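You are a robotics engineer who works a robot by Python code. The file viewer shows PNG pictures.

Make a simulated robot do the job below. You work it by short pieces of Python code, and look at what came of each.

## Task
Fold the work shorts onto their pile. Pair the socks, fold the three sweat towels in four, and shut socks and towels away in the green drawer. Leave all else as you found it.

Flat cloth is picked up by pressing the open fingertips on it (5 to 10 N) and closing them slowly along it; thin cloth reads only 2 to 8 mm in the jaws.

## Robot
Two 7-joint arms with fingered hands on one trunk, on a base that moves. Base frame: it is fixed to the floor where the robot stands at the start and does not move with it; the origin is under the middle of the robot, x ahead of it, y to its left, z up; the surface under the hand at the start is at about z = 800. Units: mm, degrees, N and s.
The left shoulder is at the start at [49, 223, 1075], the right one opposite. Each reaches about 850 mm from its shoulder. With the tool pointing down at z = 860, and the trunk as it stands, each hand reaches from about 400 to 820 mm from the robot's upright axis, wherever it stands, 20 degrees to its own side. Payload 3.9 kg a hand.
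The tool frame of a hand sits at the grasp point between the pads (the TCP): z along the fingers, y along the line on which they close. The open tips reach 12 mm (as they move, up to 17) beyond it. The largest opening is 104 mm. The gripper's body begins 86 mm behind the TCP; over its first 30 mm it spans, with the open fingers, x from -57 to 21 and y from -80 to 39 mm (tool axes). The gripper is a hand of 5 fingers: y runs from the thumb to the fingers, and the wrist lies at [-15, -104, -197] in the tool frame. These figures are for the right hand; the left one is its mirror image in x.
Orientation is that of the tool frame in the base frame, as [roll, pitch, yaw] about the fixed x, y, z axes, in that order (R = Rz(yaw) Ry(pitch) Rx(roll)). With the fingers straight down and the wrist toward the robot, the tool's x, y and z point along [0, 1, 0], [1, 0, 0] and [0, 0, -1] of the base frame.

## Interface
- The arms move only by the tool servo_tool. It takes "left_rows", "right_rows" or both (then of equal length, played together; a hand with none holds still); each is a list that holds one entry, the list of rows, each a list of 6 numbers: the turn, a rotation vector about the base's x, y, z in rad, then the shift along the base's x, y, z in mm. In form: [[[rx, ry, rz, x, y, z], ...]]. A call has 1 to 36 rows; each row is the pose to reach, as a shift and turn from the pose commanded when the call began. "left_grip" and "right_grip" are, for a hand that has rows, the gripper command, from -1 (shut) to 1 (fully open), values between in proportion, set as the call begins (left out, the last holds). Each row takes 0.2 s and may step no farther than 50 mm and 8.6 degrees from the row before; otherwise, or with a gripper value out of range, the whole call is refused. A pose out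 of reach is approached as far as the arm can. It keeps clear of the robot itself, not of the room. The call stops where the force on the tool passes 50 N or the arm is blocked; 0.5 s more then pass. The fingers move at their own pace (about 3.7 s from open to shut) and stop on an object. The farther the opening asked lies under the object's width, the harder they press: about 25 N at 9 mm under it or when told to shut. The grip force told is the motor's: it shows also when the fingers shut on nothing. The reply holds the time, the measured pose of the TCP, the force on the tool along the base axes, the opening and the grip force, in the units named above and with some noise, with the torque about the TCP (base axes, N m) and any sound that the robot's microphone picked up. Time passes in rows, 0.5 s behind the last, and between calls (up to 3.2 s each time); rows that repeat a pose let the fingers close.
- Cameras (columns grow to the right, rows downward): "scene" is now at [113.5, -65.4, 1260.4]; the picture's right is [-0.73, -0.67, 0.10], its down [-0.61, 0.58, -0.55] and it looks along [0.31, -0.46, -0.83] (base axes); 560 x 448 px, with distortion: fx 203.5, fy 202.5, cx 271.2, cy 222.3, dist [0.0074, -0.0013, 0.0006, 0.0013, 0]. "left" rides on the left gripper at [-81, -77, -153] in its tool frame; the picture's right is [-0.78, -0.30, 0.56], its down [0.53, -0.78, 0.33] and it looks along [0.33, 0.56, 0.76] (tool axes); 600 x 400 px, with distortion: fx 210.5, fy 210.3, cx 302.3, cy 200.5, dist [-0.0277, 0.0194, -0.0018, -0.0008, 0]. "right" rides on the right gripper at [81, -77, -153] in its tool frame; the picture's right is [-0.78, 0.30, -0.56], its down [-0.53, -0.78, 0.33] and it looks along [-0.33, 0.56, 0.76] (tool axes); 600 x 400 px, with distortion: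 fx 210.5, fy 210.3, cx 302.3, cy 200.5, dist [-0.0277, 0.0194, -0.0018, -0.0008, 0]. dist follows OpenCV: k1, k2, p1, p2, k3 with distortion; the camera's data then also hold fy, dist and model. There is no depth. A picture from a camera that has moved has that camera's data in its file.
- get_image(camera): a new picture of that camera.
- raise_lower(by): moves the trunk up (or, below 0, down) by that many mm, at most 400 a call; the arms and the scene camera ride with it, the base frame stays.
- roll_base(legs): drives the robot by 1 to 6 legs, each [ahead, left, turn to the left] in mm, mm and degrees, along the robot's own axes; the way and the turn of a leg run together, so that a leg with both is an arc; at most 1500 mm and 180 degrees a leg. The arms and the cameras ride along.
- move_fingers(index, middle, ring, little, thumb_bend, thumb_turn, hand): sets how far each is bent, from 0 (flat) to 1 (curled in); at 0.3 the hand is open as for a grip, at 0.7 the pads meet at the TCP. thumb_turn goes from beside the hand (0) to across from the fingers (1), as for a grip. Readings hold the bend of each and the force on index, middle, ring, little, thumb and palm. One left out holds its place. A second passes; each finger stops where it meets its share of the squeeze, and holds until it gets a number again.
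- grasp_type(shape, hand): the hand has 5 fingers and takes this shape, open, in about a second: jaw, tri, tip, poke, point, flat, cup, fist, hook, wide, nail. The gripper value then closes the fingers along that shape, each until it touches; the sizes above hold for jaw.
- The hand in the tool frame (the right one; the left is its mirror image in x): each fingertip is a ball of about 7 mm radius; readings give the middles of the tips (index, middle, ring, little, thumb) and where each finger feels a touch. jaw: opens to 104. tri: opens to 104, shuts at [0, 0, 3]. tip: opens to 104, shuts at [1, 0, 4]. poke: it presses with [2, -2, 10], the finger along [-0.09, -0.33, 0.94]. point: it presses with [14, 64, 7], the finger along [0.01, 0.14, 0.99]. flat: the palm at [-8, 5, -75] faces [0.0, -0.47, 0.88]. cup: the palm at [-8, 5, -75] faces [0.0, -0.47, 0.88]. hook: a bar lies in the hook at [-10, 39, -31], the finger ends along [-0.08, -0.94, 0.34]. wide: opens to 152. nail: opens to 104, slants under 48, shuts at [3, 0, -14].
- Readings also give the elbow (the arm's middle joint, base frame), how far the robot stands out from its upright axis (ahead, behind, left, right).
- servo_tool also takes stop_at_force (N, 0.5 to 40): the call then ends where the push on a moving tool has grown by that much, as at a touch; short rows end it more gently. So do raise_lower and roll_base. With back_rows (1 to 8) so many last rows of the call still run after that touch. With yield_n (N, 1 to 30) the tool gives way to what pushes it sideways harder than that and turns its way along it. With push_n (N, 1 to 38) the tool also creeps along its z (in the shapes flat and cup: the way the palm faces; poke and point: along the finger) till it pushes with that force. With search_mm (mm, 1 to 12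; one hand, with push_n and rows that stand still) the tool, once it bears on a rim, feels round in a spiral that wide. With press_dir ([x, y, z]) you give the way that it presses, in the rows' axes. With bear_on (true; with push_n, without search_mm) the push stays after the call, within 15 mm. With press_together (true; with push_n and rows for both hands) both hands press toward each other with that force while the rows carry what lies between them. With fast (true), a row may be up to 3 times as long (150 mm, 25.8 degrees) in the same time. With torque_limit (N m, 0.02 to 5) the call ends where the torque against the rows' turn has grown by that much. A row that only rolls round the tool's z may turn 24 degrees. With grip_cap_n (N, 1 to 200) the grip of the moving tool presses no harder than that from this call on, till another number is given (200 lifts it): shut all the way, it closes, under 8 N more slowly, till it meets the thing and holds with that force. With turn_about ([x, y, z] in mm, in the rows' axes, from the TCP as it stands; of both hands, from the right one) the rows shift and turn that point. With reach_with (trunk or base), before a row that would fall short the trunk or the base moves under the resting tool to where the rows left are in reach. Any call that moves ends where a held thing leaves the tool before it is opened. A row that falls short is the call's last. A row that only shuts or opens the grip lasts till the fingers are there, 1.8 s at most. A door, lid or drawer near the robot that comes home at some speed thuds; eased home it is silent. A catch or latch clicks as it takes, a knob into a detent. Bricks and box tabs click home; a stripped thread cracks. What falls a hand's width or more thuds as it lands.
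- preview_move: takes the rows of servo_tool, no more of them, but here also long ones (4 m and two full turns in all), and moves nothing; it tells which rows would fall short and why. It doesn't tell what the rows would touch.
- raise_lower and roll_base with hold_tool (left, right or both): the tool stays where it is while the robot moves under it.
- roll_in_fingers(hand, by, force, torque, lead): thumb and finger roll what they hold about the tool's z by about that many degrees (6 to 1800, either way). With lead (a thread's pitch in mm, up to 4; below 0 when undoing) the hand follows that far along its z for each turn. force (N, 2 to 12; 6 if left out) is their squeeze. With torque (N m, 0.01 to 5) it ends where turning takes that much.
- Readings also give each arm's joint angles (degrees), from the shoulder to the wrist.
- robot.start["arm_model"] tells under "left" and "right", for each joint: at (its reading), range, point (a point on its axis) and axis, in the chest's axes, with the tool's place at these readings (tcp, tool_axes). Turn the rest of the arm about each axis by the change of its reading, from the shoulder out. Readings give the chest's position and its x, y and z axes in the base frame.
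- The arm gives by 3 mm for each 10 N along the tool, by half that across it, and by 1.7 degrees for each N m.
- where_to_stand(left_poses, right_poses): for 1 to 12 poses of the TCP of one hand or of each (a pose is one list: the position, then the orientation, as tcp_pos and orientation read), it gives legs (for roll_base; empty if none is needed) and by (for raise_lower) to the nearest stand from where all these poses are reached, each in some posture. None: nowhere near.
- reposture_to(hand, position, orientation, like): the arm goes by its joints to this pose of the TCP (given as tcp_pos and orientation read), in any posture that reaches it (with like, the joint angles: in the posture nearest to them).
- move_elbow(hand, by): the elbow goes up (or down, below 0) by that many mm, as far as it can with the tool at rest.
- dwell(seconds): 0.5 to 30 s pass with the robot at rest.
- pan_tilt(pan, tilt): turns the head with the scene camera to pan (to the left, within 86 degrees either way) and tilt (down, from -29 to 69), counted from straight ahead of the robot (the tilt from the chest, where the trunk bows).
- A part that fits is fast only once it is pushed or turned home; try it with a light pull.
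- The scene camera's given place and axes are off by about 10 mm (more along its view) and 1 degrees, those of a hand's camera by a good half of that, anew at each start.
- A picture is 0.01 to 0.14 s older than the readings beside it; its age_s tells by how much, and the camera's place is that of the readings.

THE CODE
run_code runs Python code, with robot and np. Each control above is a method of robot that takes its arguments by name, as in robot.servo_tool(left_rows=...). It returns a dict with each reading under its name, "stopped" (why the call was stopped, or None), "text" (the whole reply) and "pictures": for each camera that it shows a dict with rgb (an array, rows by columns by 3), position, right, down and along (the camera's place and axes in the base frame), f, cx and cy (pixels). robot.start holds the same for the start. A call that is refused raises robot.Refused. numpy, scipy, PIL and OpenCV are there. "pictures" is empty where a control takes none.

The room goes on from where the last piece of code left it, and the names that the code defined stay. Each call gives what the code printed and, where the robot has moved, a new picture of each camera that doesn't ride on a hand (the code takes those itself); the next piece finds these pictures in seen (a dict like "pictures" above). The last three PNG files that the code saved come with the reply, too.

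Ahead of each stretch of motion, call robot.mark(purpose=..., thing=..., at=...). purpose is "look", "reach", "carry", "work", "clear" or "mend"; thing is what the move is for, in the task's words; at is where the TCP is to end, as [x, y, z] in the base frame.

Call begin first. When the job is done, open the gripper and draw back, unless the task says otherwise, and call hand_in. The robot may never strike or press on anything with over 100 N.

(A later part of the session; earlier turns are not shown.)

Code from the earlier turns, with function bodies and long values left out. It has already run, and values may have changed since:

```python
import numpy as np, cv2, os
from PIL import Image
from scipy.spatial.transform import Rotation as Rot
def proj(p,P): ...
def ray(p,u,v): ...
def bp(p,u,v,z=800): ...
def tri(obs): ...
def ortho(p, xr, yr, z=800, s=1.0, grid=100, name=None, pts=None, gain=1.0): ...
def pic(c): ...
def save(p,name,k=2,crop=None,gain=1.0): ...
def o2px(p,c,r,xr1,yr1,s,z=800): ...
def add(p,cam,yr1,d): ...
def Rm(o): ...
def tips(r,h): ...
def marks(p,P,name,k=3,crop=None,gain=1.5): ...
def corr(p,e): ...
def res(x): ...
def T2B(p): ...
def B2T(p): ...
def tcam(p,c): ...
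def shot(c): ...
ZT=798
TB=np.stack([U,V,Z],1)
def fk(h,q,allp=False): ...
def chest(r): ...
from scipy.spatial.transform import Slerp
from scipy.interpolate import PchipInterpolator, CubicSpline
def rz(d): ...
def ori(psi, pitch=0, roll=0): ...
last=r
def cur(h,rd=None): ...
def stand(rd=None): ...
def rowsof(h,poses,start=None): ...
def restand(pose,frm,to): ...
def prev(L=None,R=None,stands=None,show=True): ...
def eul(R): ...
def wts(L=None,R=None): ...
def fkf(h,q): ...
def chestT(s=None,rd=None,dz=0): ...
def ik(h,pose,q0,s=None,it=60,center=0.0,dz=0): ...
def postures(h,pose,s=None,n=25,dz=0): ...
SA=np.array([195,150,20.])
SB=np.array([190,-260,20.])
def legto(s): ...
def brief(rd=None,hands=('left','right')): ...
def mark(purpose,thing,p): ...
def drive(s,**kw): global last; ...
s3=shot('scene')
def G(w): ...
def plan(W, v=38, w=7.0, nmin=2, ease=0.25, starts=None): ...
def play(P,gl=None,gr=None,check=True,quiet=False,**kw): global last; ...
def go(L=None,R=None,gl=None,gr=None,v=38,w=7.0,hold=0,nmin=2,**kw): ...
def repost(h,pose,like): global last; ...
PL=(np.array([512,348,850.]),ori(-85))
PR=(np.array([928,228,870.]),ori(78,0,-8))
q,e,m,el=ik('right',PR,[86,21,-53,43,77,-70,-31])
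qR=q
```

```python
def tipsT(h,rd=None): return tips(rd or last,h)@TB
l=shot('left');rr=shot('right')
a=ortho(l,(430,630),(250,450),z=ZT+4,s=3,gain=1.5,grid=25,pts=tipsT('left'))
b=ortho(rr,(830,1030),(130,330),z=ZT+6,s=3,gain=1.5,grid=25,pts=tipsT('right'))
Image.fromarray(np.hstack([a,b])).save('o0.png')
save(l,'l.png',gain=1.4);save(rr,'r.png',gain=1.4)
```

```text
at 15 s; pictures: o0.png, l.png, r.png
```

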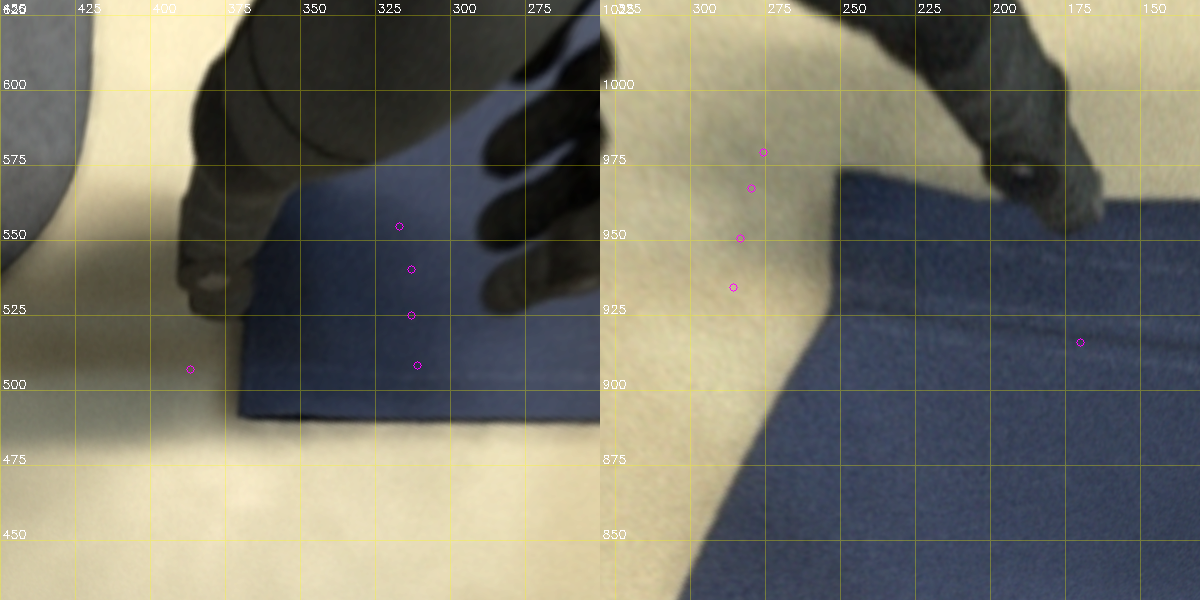

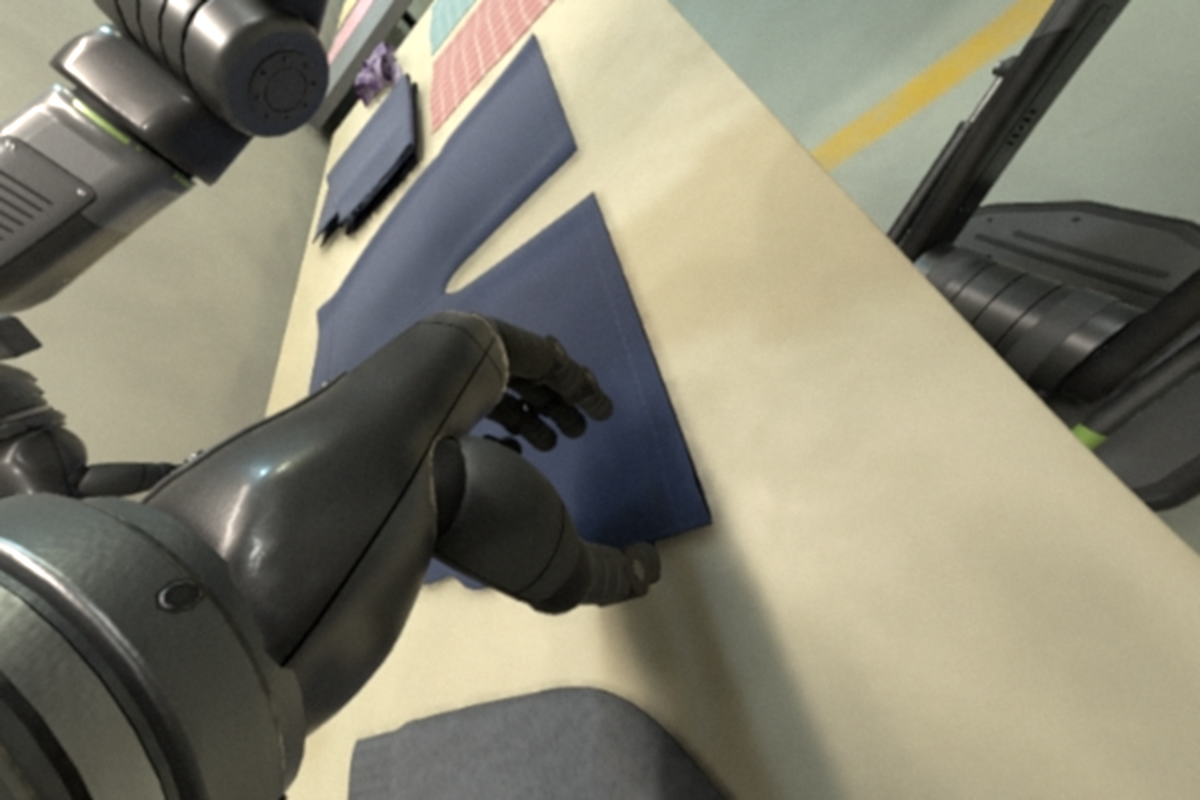

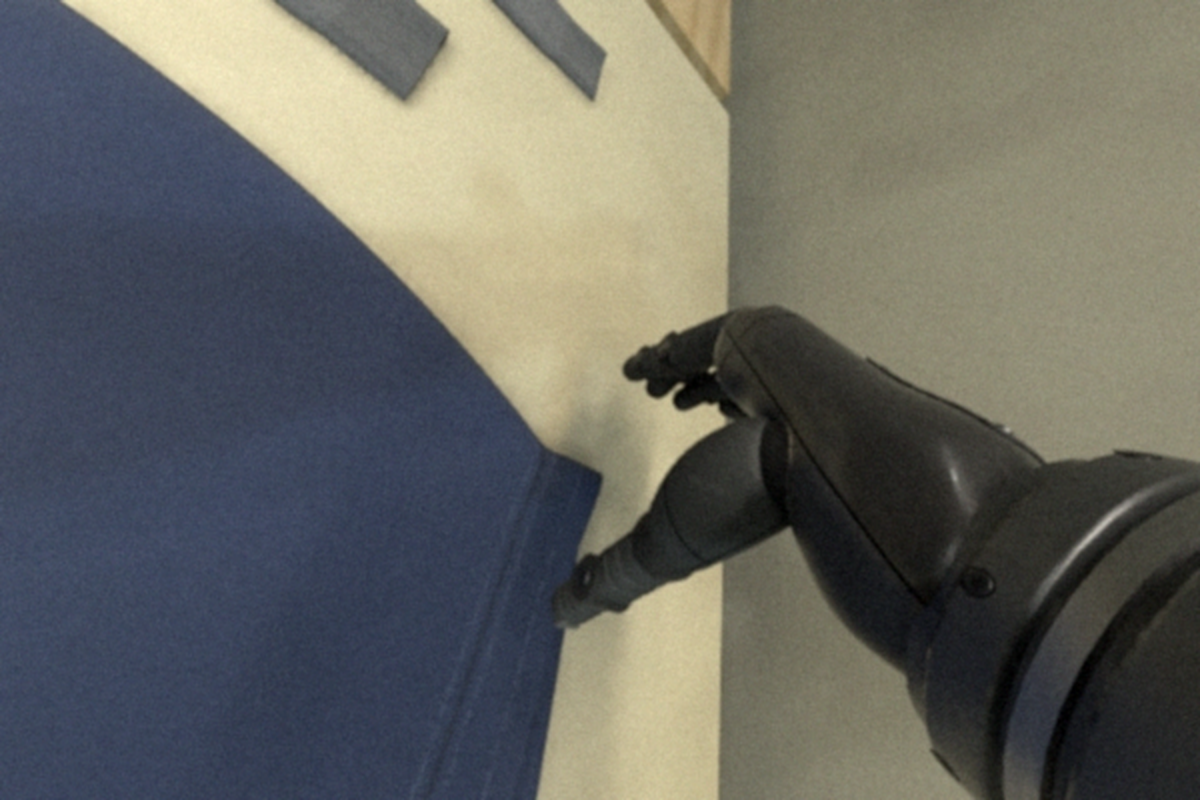

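```python
mark('reach','work shorts',[513,332,810])
go(L=[([514,332,832],PL[1]),([514,332,819],PL[1])],R=[([928,215,835],PR[1]),([927,214,821],PR[1])],gr=G(60),v=12,nmin=8)
def still(hands,n): return {h:[cur(h)]*n for h in hands}
play(still(['left','right'],6),push_n=7,check=False)
print(last['left_fingertips'],last['right_fingertips'])
```

```text
t 17.2 stopped None stand [192.4 150.7  19.9] chestz 1079.2 {}
  left [514.  331.9 819.2] z [-0. -0. -1.] psi -85 F [-0.3  0.3  0.2] gap 60.7 grip 0.0 ff [0.1, 0.0, 0.0, 0.1, 0.0, 0.0] q [82, 45, -82, 117, 101, -62, -39]
  right [927.3 214.2 820.6] z [ 0.13 -0.03 -0.99] psi 78 F [-0.3  0.4 -0.1] gap 60.5 grip 0.1 ff [0.0, 0.0, 0.1, 0.0, 0.0, 0.0] q [79, 21, -50, 44, 76, -67, -50]
  extra {"left joints allow a turn about the tool's z of": [160.0, -170.0], "right joints allow a turn about the tool's z of": [130.0, -10.0]}
t 18.7 stopped None stand [192.4 150.7  19.9] chestz 1079.4 {}
  left [514.  331.7 812.8] z [-0.   -0.01 -1.  ] psi -85 F [-1.   0.6  7.8] gap 60.5 grip 0.0 ff [0.0, 0.1, 0.0, 0.1, 0.0, 0.0] q [81, 45, -82, 116, 100, -61, -40]
  right [928.1 214.7 813. ] z [ 0.14 -0.03 -0.99] psi 78 F [-1.   0.6  6.9] gap 60.7 grip 0.2 ff [0.1, 0.0, 0.1, 0.0, 0.0, 0.0] q [79, 20, -50, 42, 75, -66, -51]
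  extra {'left_mean force': [-0.2, 0.47, 4.38], 'right_mean force': [-0.46, 0.58, 2.66], "left joints allow a turn about the tool's z of": [160.0, -170.0], "right joints allow a turn about the tool's z of": [130.0, -10.0]}
[[-5.3, 37.8, 4.1], [11.3, 37.2, 3.4], [26.5, 38.5, 0.2], [41.3, 35.9, -10.9], [0.0, -37.7, 3.2]] [[6.2, 37.5, 4.3], [-11.7, 36.9, 3.1], [-27.1, 38.8, 0.6], [-41.8, 40.4, -11.7], [-0.2, -38.3, 3.7]]
at 19 s; pictures: scene
```

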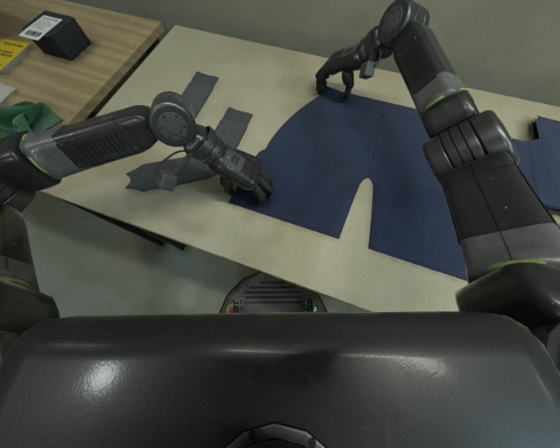

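```python
mark('work','work shorts',[514,332,813])
play(still(['left','right'],12),gl=-1,gr=-1,push_n=7,check=False)
print(last['left_fingertips'],last['right_fingertips'])
l=shot('left');rr=shot('right')
def duo(l,rr,name='h.png',k=3,gain=1.6):
    a=l['rgb'][110:400,180:480];b=rr['rgb'][110:400,120:420]
    im=np.clip(np.hstack([a,b])*float(gain),0,255).astype(np.uint8)
    Image.fromarray(im).resize((int(600*k*0.8),int(290*k*0.8)),Image.LANCZOS).save(name)
duo(l,rr)
```

```text
t 24.0 stopped None stand [192.4 150.7  19.9] chestz 1079.3 {}
  left [514.8 331.6 813.3] z [ 0.   -0.01 -1.  ] psi -85 F [ 1.5 -0.8  6.4] gap 1.9 grip 24.8 ff [0.0, 0.0, 0.0, 0.0, 0.0, 0.1] q [81, 45, -82, 116, 100, -62, -40]
  right [928.2 214.  813.5] z [ 0.14 -0.03 -0.99] psi 78 F [-2.1 -0.   6.7] gap 0.0 grip 25.3 ff [0.0, 0.0, 0.0, 0.0, 0.1, 0.0] q [79, 20, -49, 42, 76, -67, -51]
  extra {'left_mean force': [1.59, -0.68, 6.86], 'right_mean force': [-2.37, -0.01, 6.53], "left joints allow a turn about the tool's z of": [160.0, -170.0], "right joints allow a turn about the tool's z of": [130.0, -10.0]}
[[-5.0, 11.2, 3.1], [9.9, 9.2, 3.5], [26.7, 4.5, -0.3], [42.5, 37.8, -11.7], [0.2, -4.7, 2.8]] [[6.0, -0.6, 3.3], [-10.4, -0.3, 3.7], [-26.8, -0.2, 1.6], [-42.3, 0.7, -11.9], [0.4, -16.0, 3.1]]
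at 24 s; pictures: scene, h.png
```

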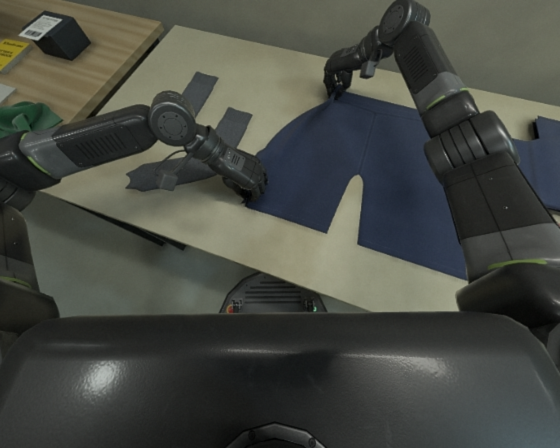

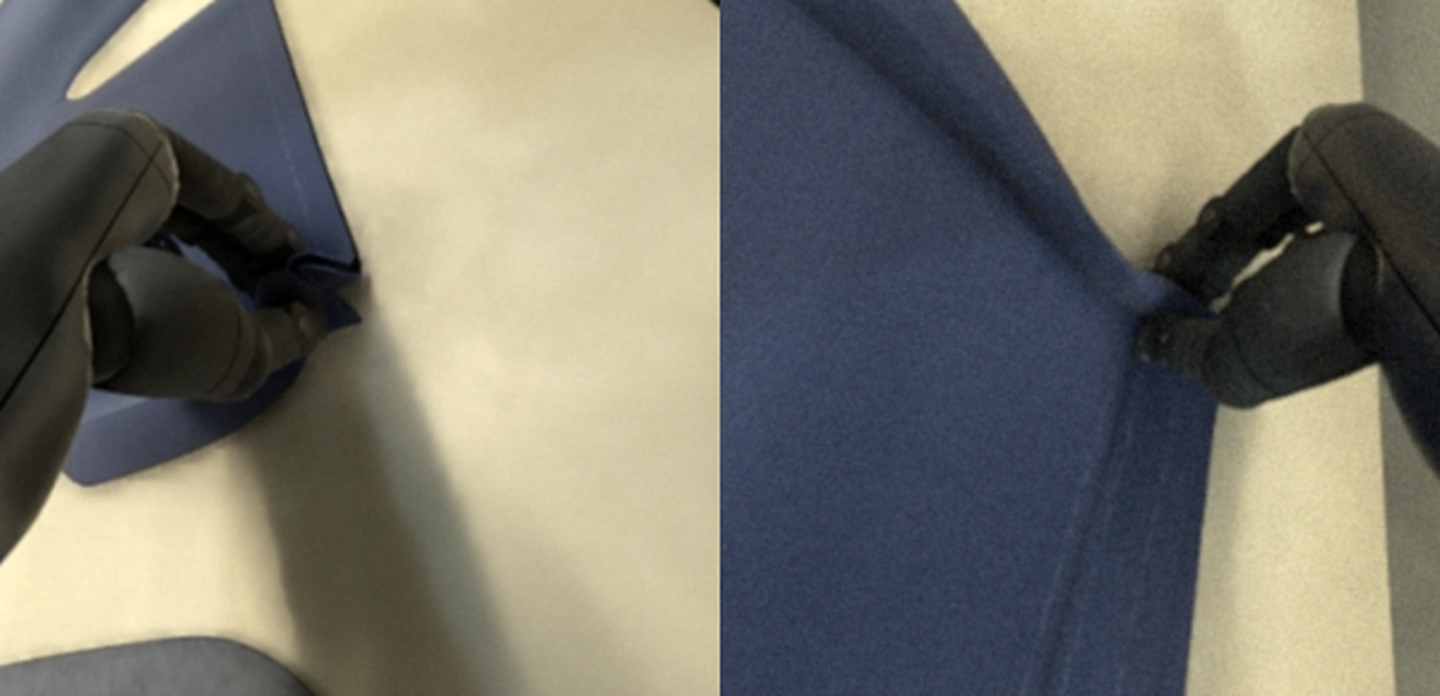

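```python
mark('work','work shorts',[514,280,940])
go(L=[([514,326,850],PL[1]),([514,275,945],PL[1])],R=[([928,209,840],PR[1]),([926,185,885],PR[1])],v=22)
s=shot('scene');l=shot('left');rr=shot('right');save(s,'s.png',gain=1.4);duo(l,rr)
_=ortho(s,(300,1100),(-500,700),z=801,s=1.2,name='o0.png',gain=1.3,grid=50)
```

```text
t 26.5 stopped None stand [192.4 150.7  19.9] chestz 1078.8 {}
  left [513.6 274.9 942. ] z [-0.  0. -1.] psi -85 F [ 1.1  0.1 -0.9] gap 1.9 grip 24.8 ff [0.1, 0.0, 0.0, 0.0, 0.0, 0.0] q [96, 35, -74, 118, 109, -69, -22]
  right [926.7 184.5 880.1] z [ 0.13 -0.03 -0.99] psi 78 F [-0.8  0.4 -0.6] gap 0.0 grip 24.8 ff [0.0, 0.0, 0.0, 0.0, 0.1, 0.1] q [82, 26, -47, 50, 76, -74, -47]
  extra {"left joints allow a turn about the tool's z of": [160.0, -210.0], "right joints allow a turn about the tool's z of": [150.0, -20.0]}
at 27 s; pictures: scene, s.png, h.png, o0.png
```

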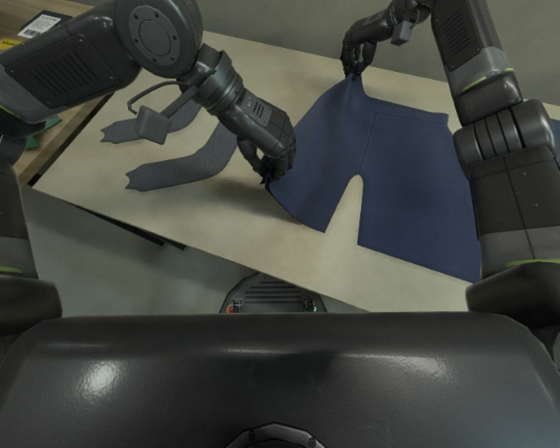

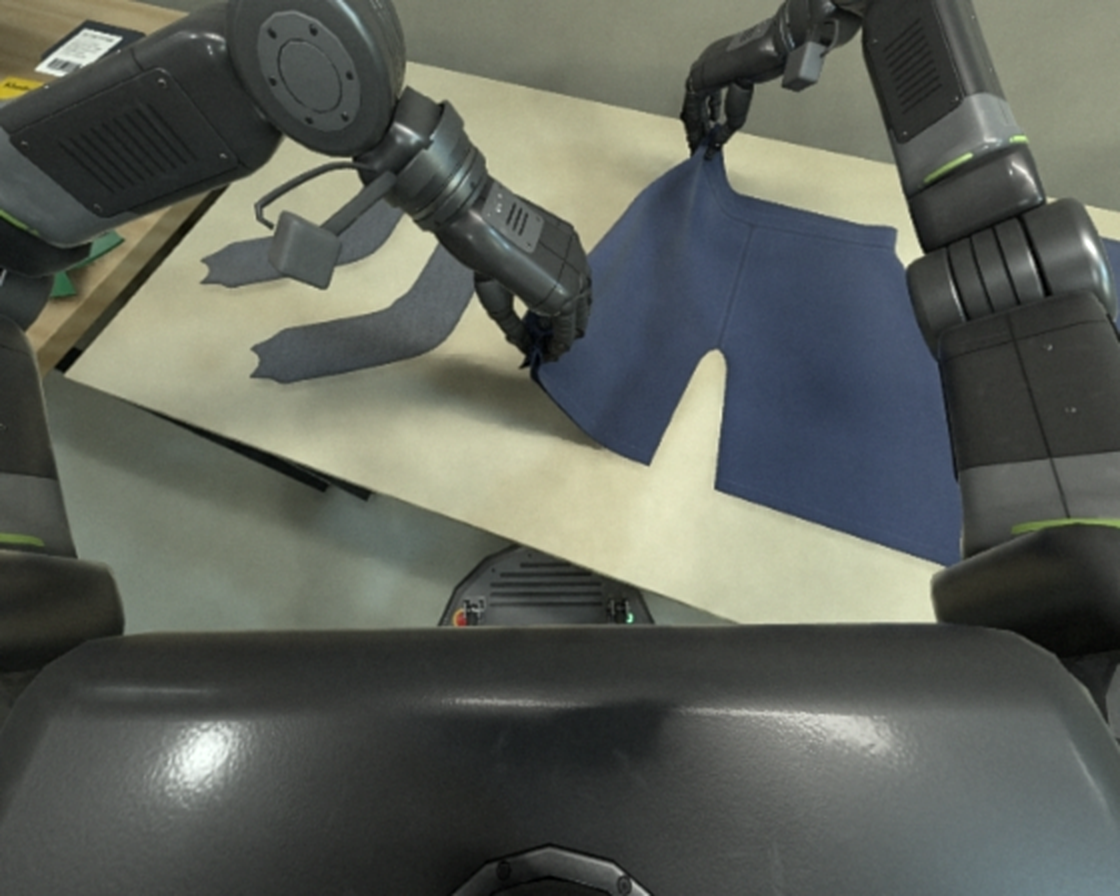

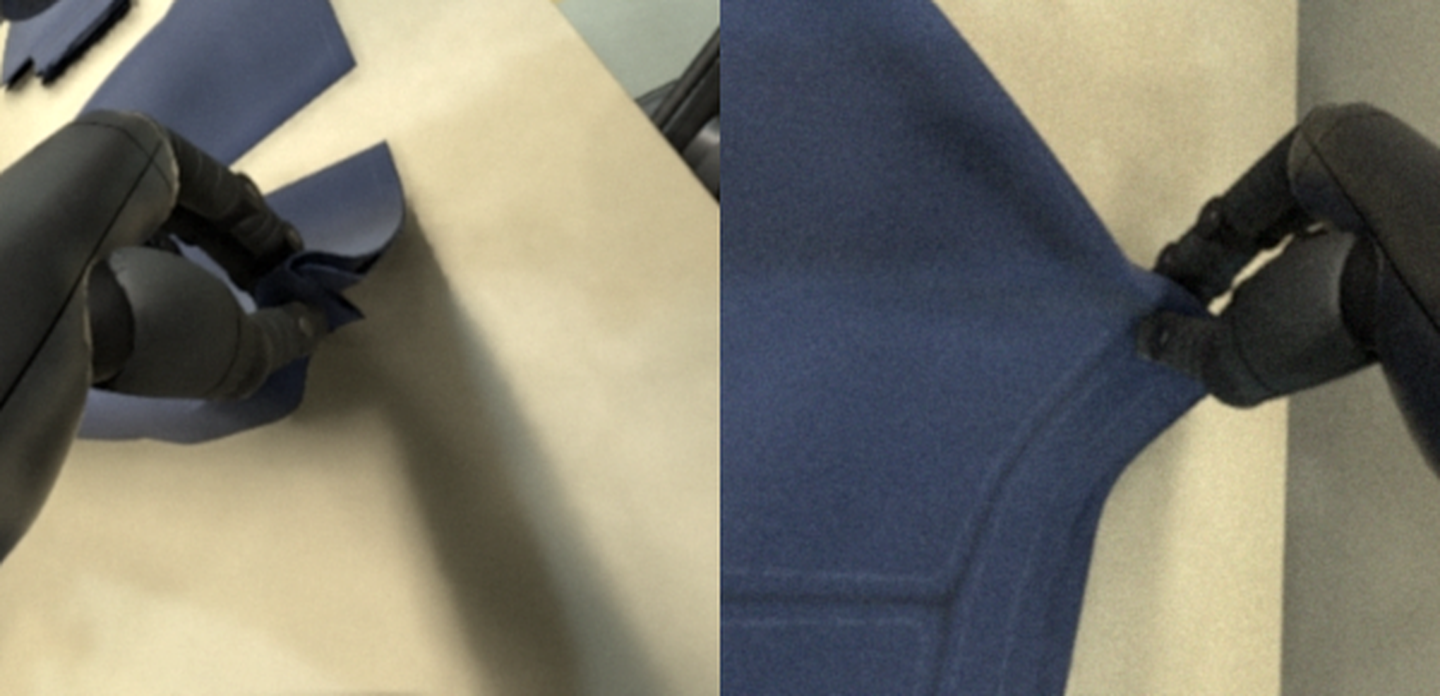

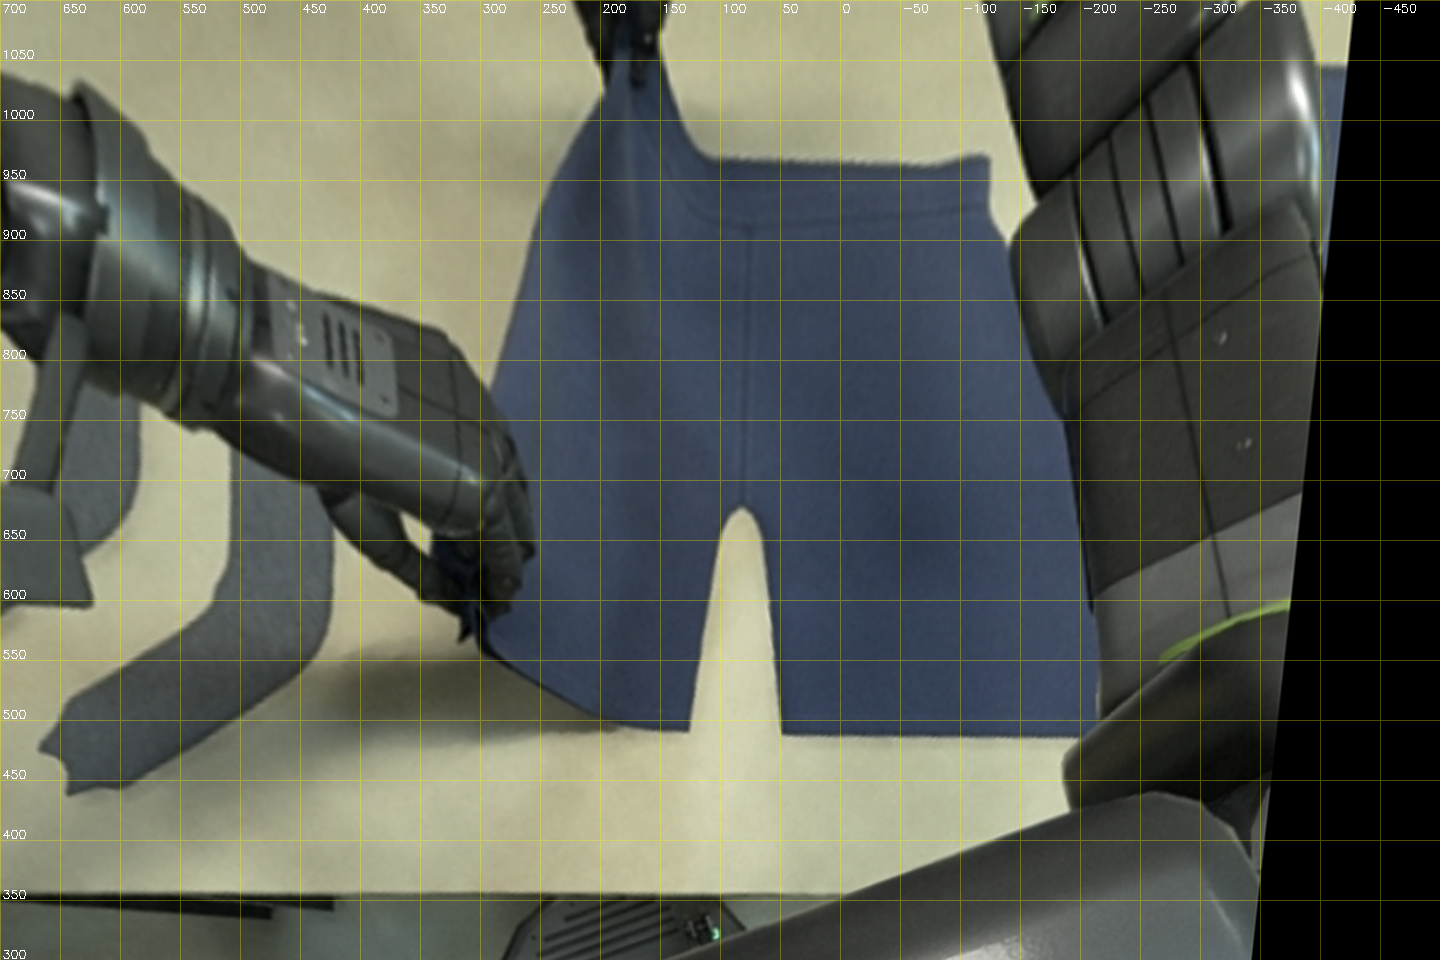

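```python
S_=stand()
topL=([514,170,1030],ori(-85,-5));topR=([925,138,912],ori(78,8,-12))
for db2,pl in((0,0),(0,-20),(-100,-20),(-170,-30)):
    S1_=S_+[0,-120,0];S2_=S1_+[0,db2,0]
    L=[topL,([514,50,1030],topL[1]),([514,50,1030],topL[1]),([514,-70,960],ori(-85,pl*.7)),([514,-146,835],ori(-85,pl))]
    R=[topR,([925,18,912],topR[1]),([925,18,912],topR[1]),([926,-15,880],ori(80,20,-12)),([927,-35,835],ori(82,25,-12))]
    print(db2,pl);o=prev(L,R,[S_,S1_,S2_,S2_,S2_],show=False);print({k:v for k,v in o.items() if 'short' in k})
```

```text
0 0
{}
0 -20
{'left hand would fall short': 'row 5 (row 5: joint 2 at its end (1 is at the shoulder); short by 43.0 mm and 2.0 degrees; no clear posture reaches the last pose from here; it does with the base -71.0 mm ahead and -71.0 to the left; it does with the tool turned by [-12.0, -9.0, -4.0] degrees about the base axes; with reach_with the robot looks for a place from which the rows are in reach)'}
-100 -20
{}
-170 -30
{}
at 27 s; pictures: scene
```

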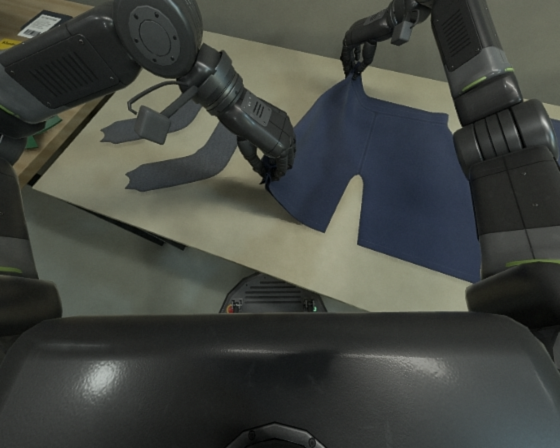

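```python
mark('work','work shorts',[514,50,1030])
go(L=[([514,225,992],ori(-85,-2)),topL],R=[([926,162,900],ori(78,4,-10)),topR],v=28)
drive(S_+[0,-120,0])
s=shot('scene');l=shot('left');rr=shot('right');save(s,'s.png',gain=1.4);save(l,'l.png',gain=1.4);save(rr,'r.png',gain=1.4)
```

```text
t 28.6 stopped None stand [192.4 150.7  19.9] chestz 1079.3 {}
  left [ 514.   169.3 1029.1] z [-0.01  0.09 -1.  ] psi -85 F [ 1.1  0.  -0.9] gap 1.9 grip 25.4 ff [0.0, 0.0, 0.1, 0.0, 0.1, 0.0] q [111, 14, -73, 107, 112, -73, -7]
  right [925.4 137.5 912.6] z [ 0.23  0.09 -0.97] psi 78 F [-1.3  0.3 -0.2] gap 0.0 grip 25.0 ff [0.0, 0.1, 0.0, 0.0, 0.1, 0.0] q [77, 36, -41, 63, 80, -72, -47]
  extra {"left joints allow a turn about the tool's z of": [110.0, -150.0], "right joints allow a turn about the tool's z of": [170.0, -40.0]}
t 30.5 stopped None stand [192.9  27.9  19.5] chestz 1079.2 {}
  left [ 514.6   49.9 1029. ] z [-0.01  0.09 -1.  ] psi -85 F [ 0.8  0.4 -0.8] gap 1.7 grip 25.1 ff [0.0, 0.0, 0.0, 0.0, 0.0, 0.0] q [111, 14, -73, 107, 112, -73, -7]
  right [925.4  18.7 912.9] z [ 0.23  0.09 -0.97] psi 78 F [-0.8  0.4 -0.1] gap 0.0 grip 24.7 ff [0.0, 0.0, 0.1, 0.0, 0.1, 0.1] q [77, 36, -41, 64, 80, -72, -47]
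at 31 s; pictures: scene, s.png, l.png, r.png
```

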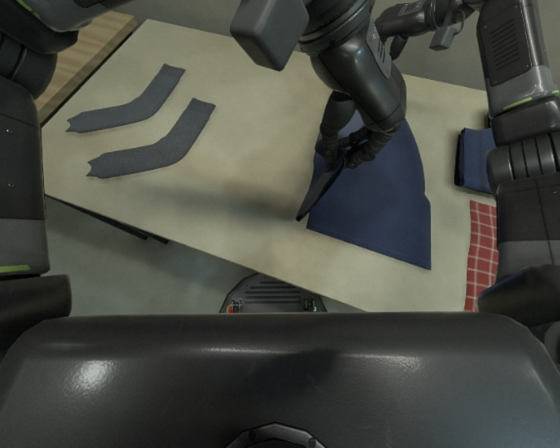

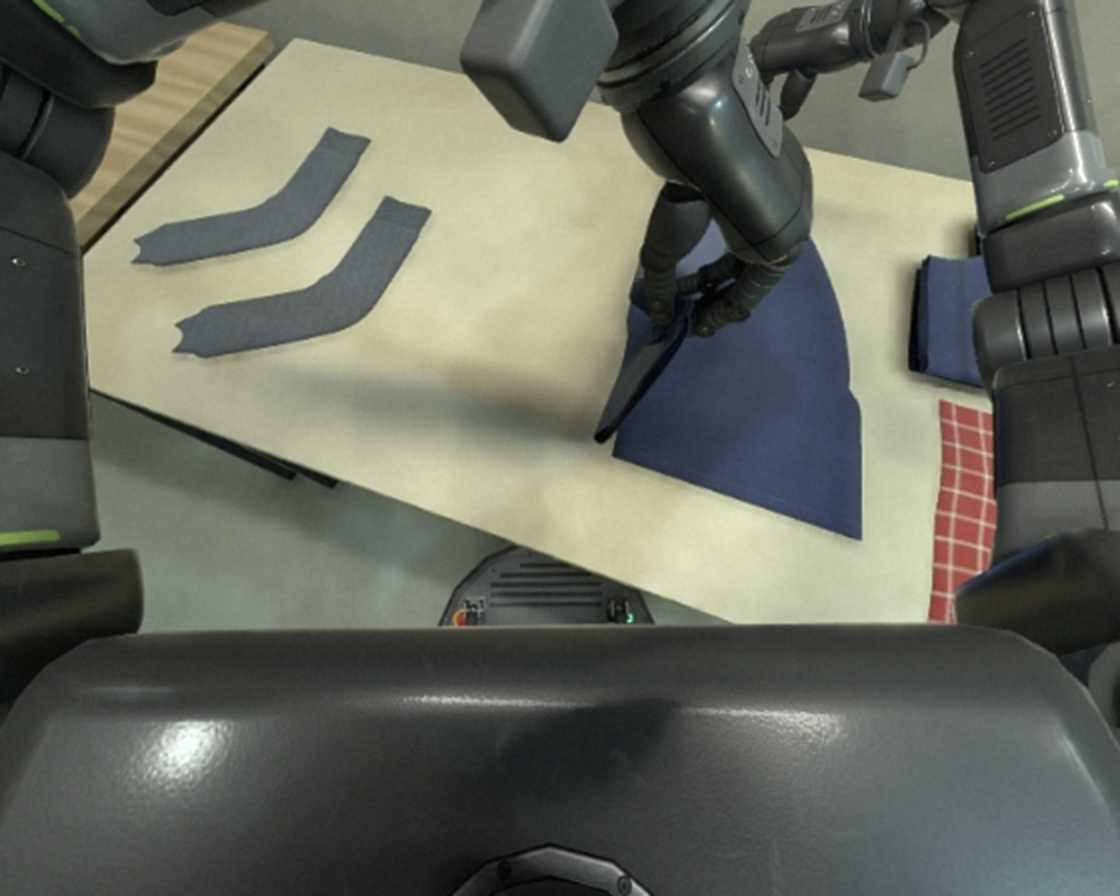

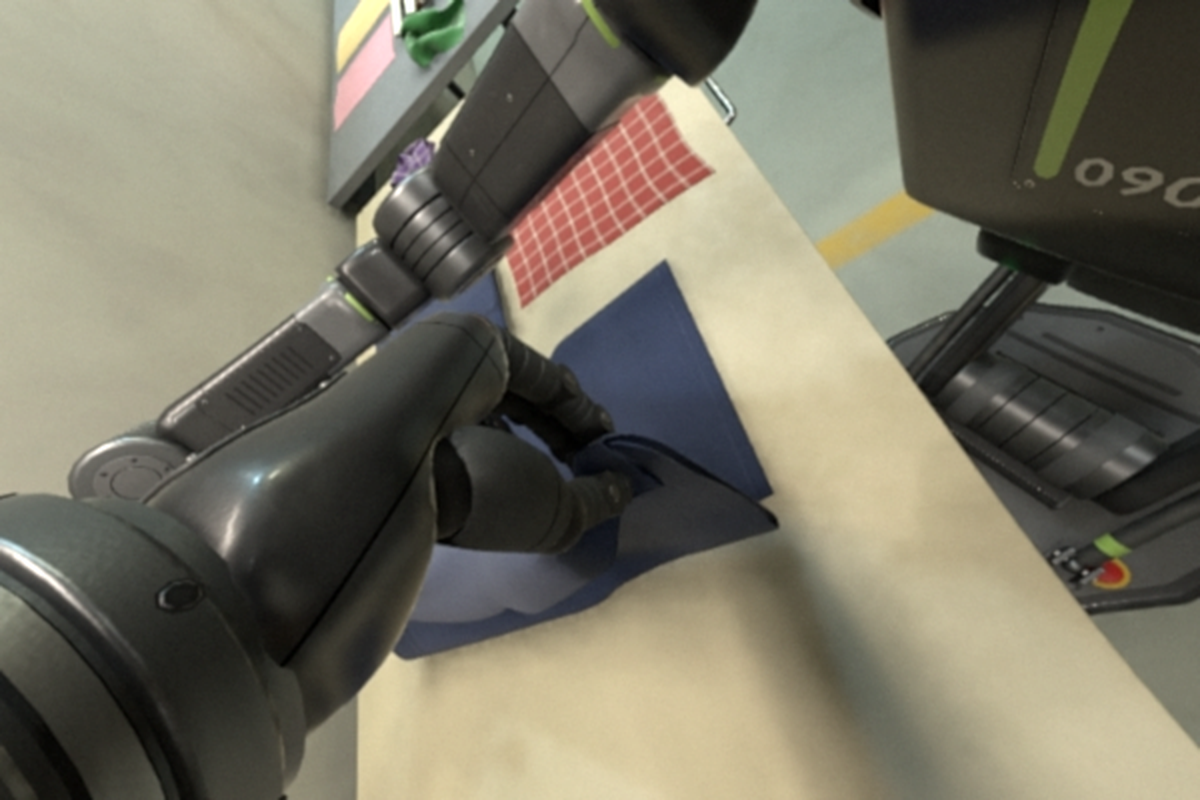

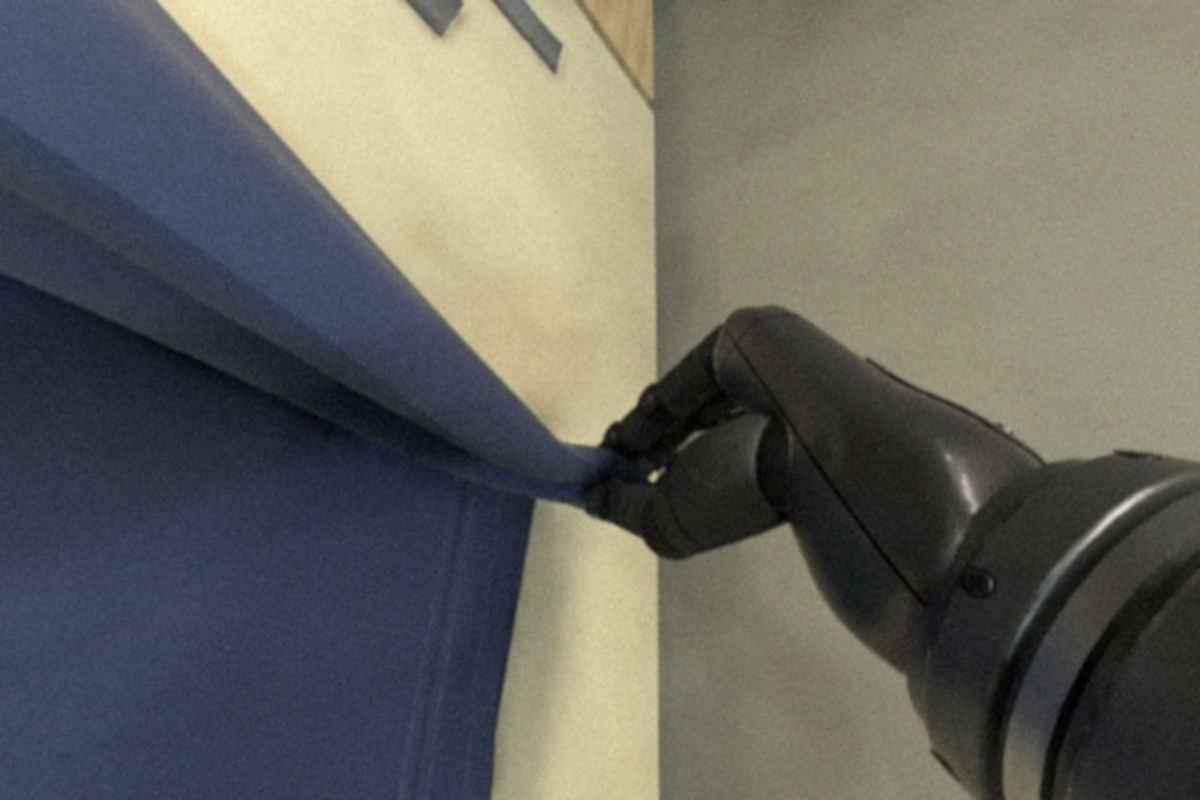

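```python
mark('work','work shorts',[514,-146,835])
drive(S_+[0,-275,0],hold_tool='both')
go(L=[([514,-60,975],ori(-85,-18)),([514,-125,890],ori(-85,-26)),([514,-143,845],ori(-85,-28))],
   R=[([926,-10,890],ori(80,16,-12)),([927,-28,860],ori(82,23,-12)),([927,-35,842],ori(82,25,-12))],v=26)
s=shot('scene');l=shot('left');rr=shot('right');save(l,'l.png',gain=1.4);save(rr,'r.png',gain=1.4)
_=ortho(s,(350,1100),(-600,300),z=805,s=1.4,name='o0.png',gain=1.5,grid=50)
```

```text
t 34.3 stopped None stand [ 197.8 -121.4   20.5] chestz 1079.0 {}
  left [ 513.6   54.2 1029.1] z [-0.01  0.09 -1.  ] psi -85 F [ 1.2  0.  -0.8] gap 1.7 grip 24.8 ff [0.1, 0.0, 0.1, 0.0, 0.1, 0.0] q [105, 36, -67, 110, 119, -84, -24]
  right [924.8  23.8 913.1] z [ 0.23  0.09 -0.97] psi 78 F [-1.2  0.3 -0.4] gap 0.0 grip 24.9 ff [0.1, 0.0, 0.0, 0.0, 0.0, 0.0] q [84, 17, -46, 48, 71, -66, -42]
t 37.2 stopped None stand [ 197.8 -121.3   20.5] chestz 1079.8 {}
  left [ 513.8 -144.2  845.1] z [-0.04  0.47 -0.88] psi -85 F [0.9 0.6 0.6] gap 1.7 grip 25.3 ff [0.0, 0.0, 0.1, 0.0, 0.1, 0.0] q [100, -8, -93, 99, 92, -77, 1]
  right [927.  -36.4 842.6] z [ 0.26  0.38 -0.89] psi 82 F [-1.1  0.2 -0.1] gap 0.0 grip 24.6 ff [0.0, 0.0, 0.0, 0.1, 0.1, 0.1] q [65, 26, -32, 57, 87, -56, -63]
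  extra {"left joints allow a turn about the tool's z of": [60.0, -70.0], "right joints allow a turn about the tool's z of": [100.0, -30.0]}
at 37 s; pictures: scene, l.png, r.png, o0.png
```

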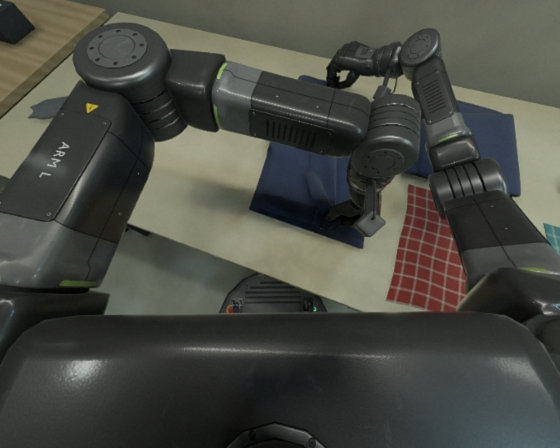

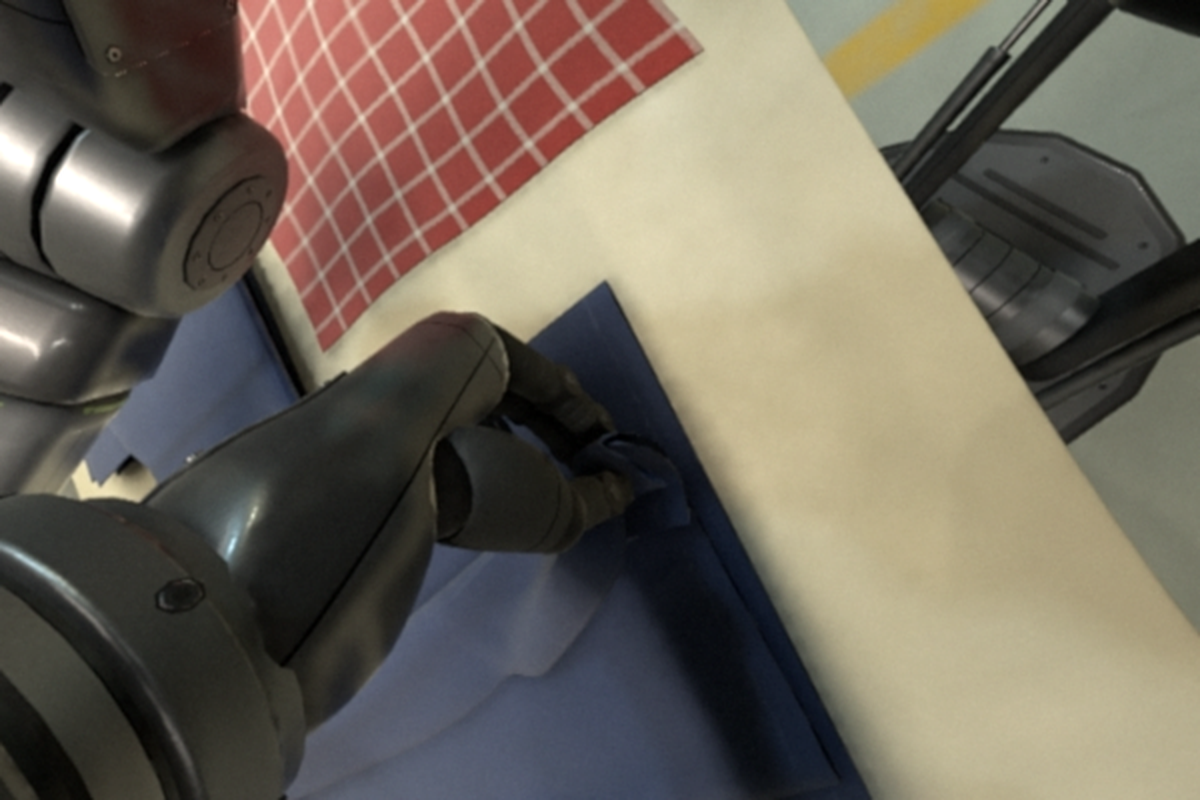

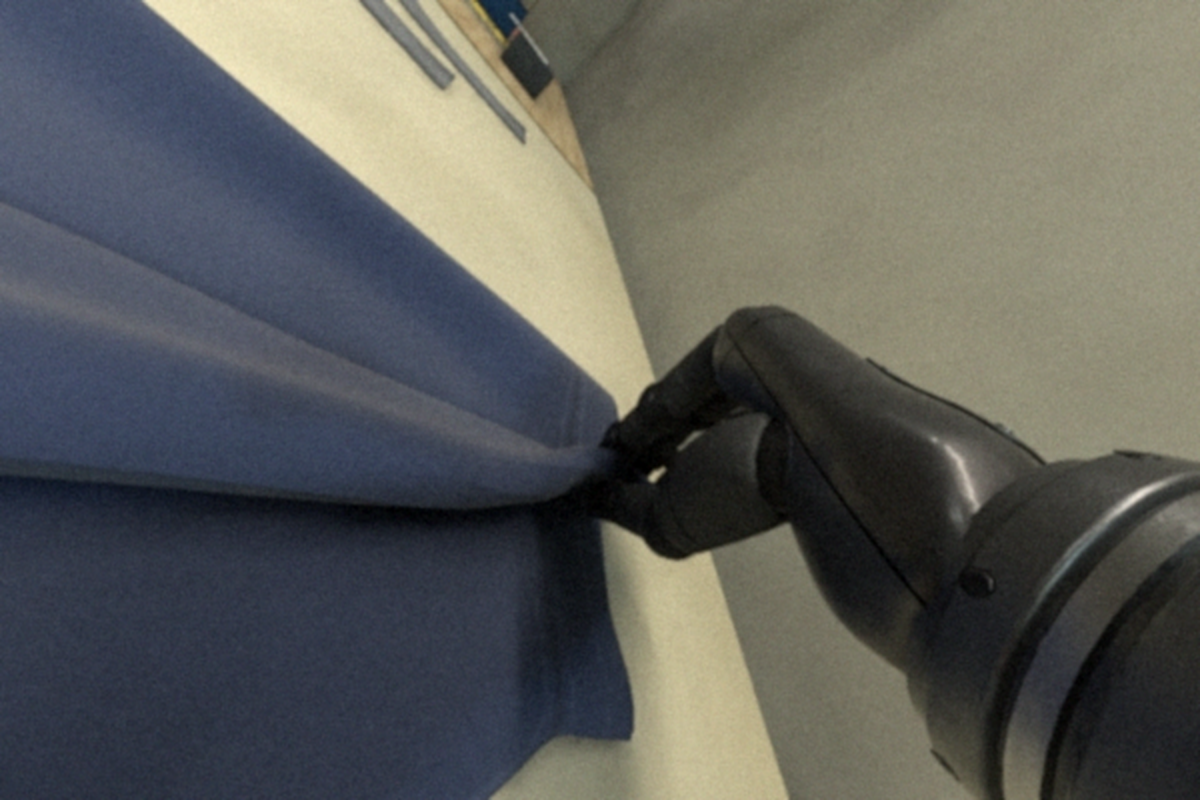

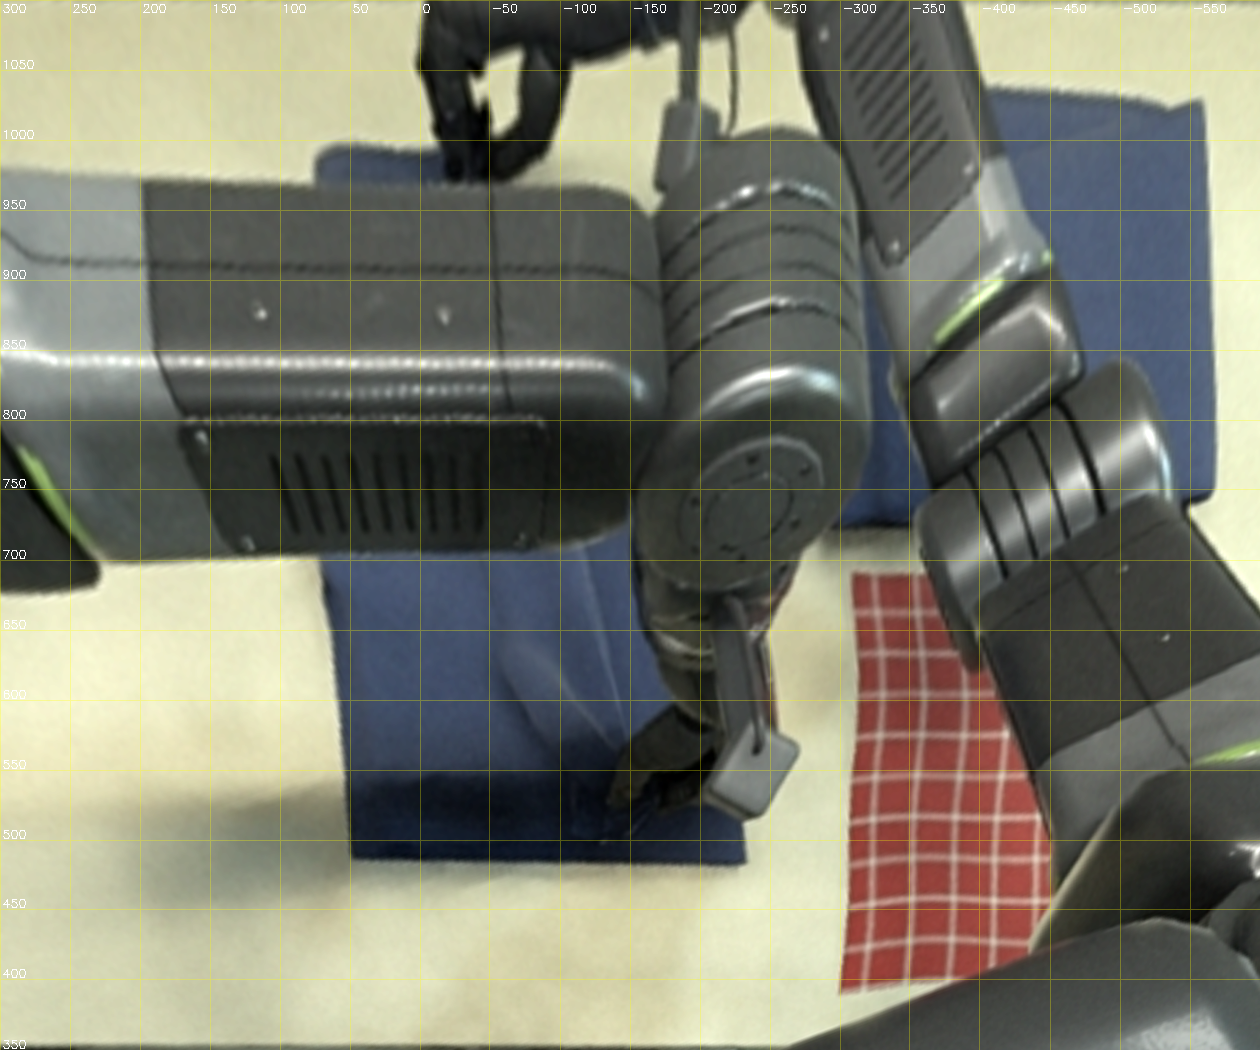

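```python
_=ortho(l,(440,760),(-280,120),z=806,s=3,name='o0.png',gain=2.4,grid=50)
_=ortho(rr,(780,1040),(-220,160),z=806,s=3,name='o1.png',gain=2.2,grid=50)
save(s,'s.png',k=7,crop=(235,120,400,260),gain=2.5)
```

```text
at 37 s; pictures: o0.png, o1.png, s.png
```

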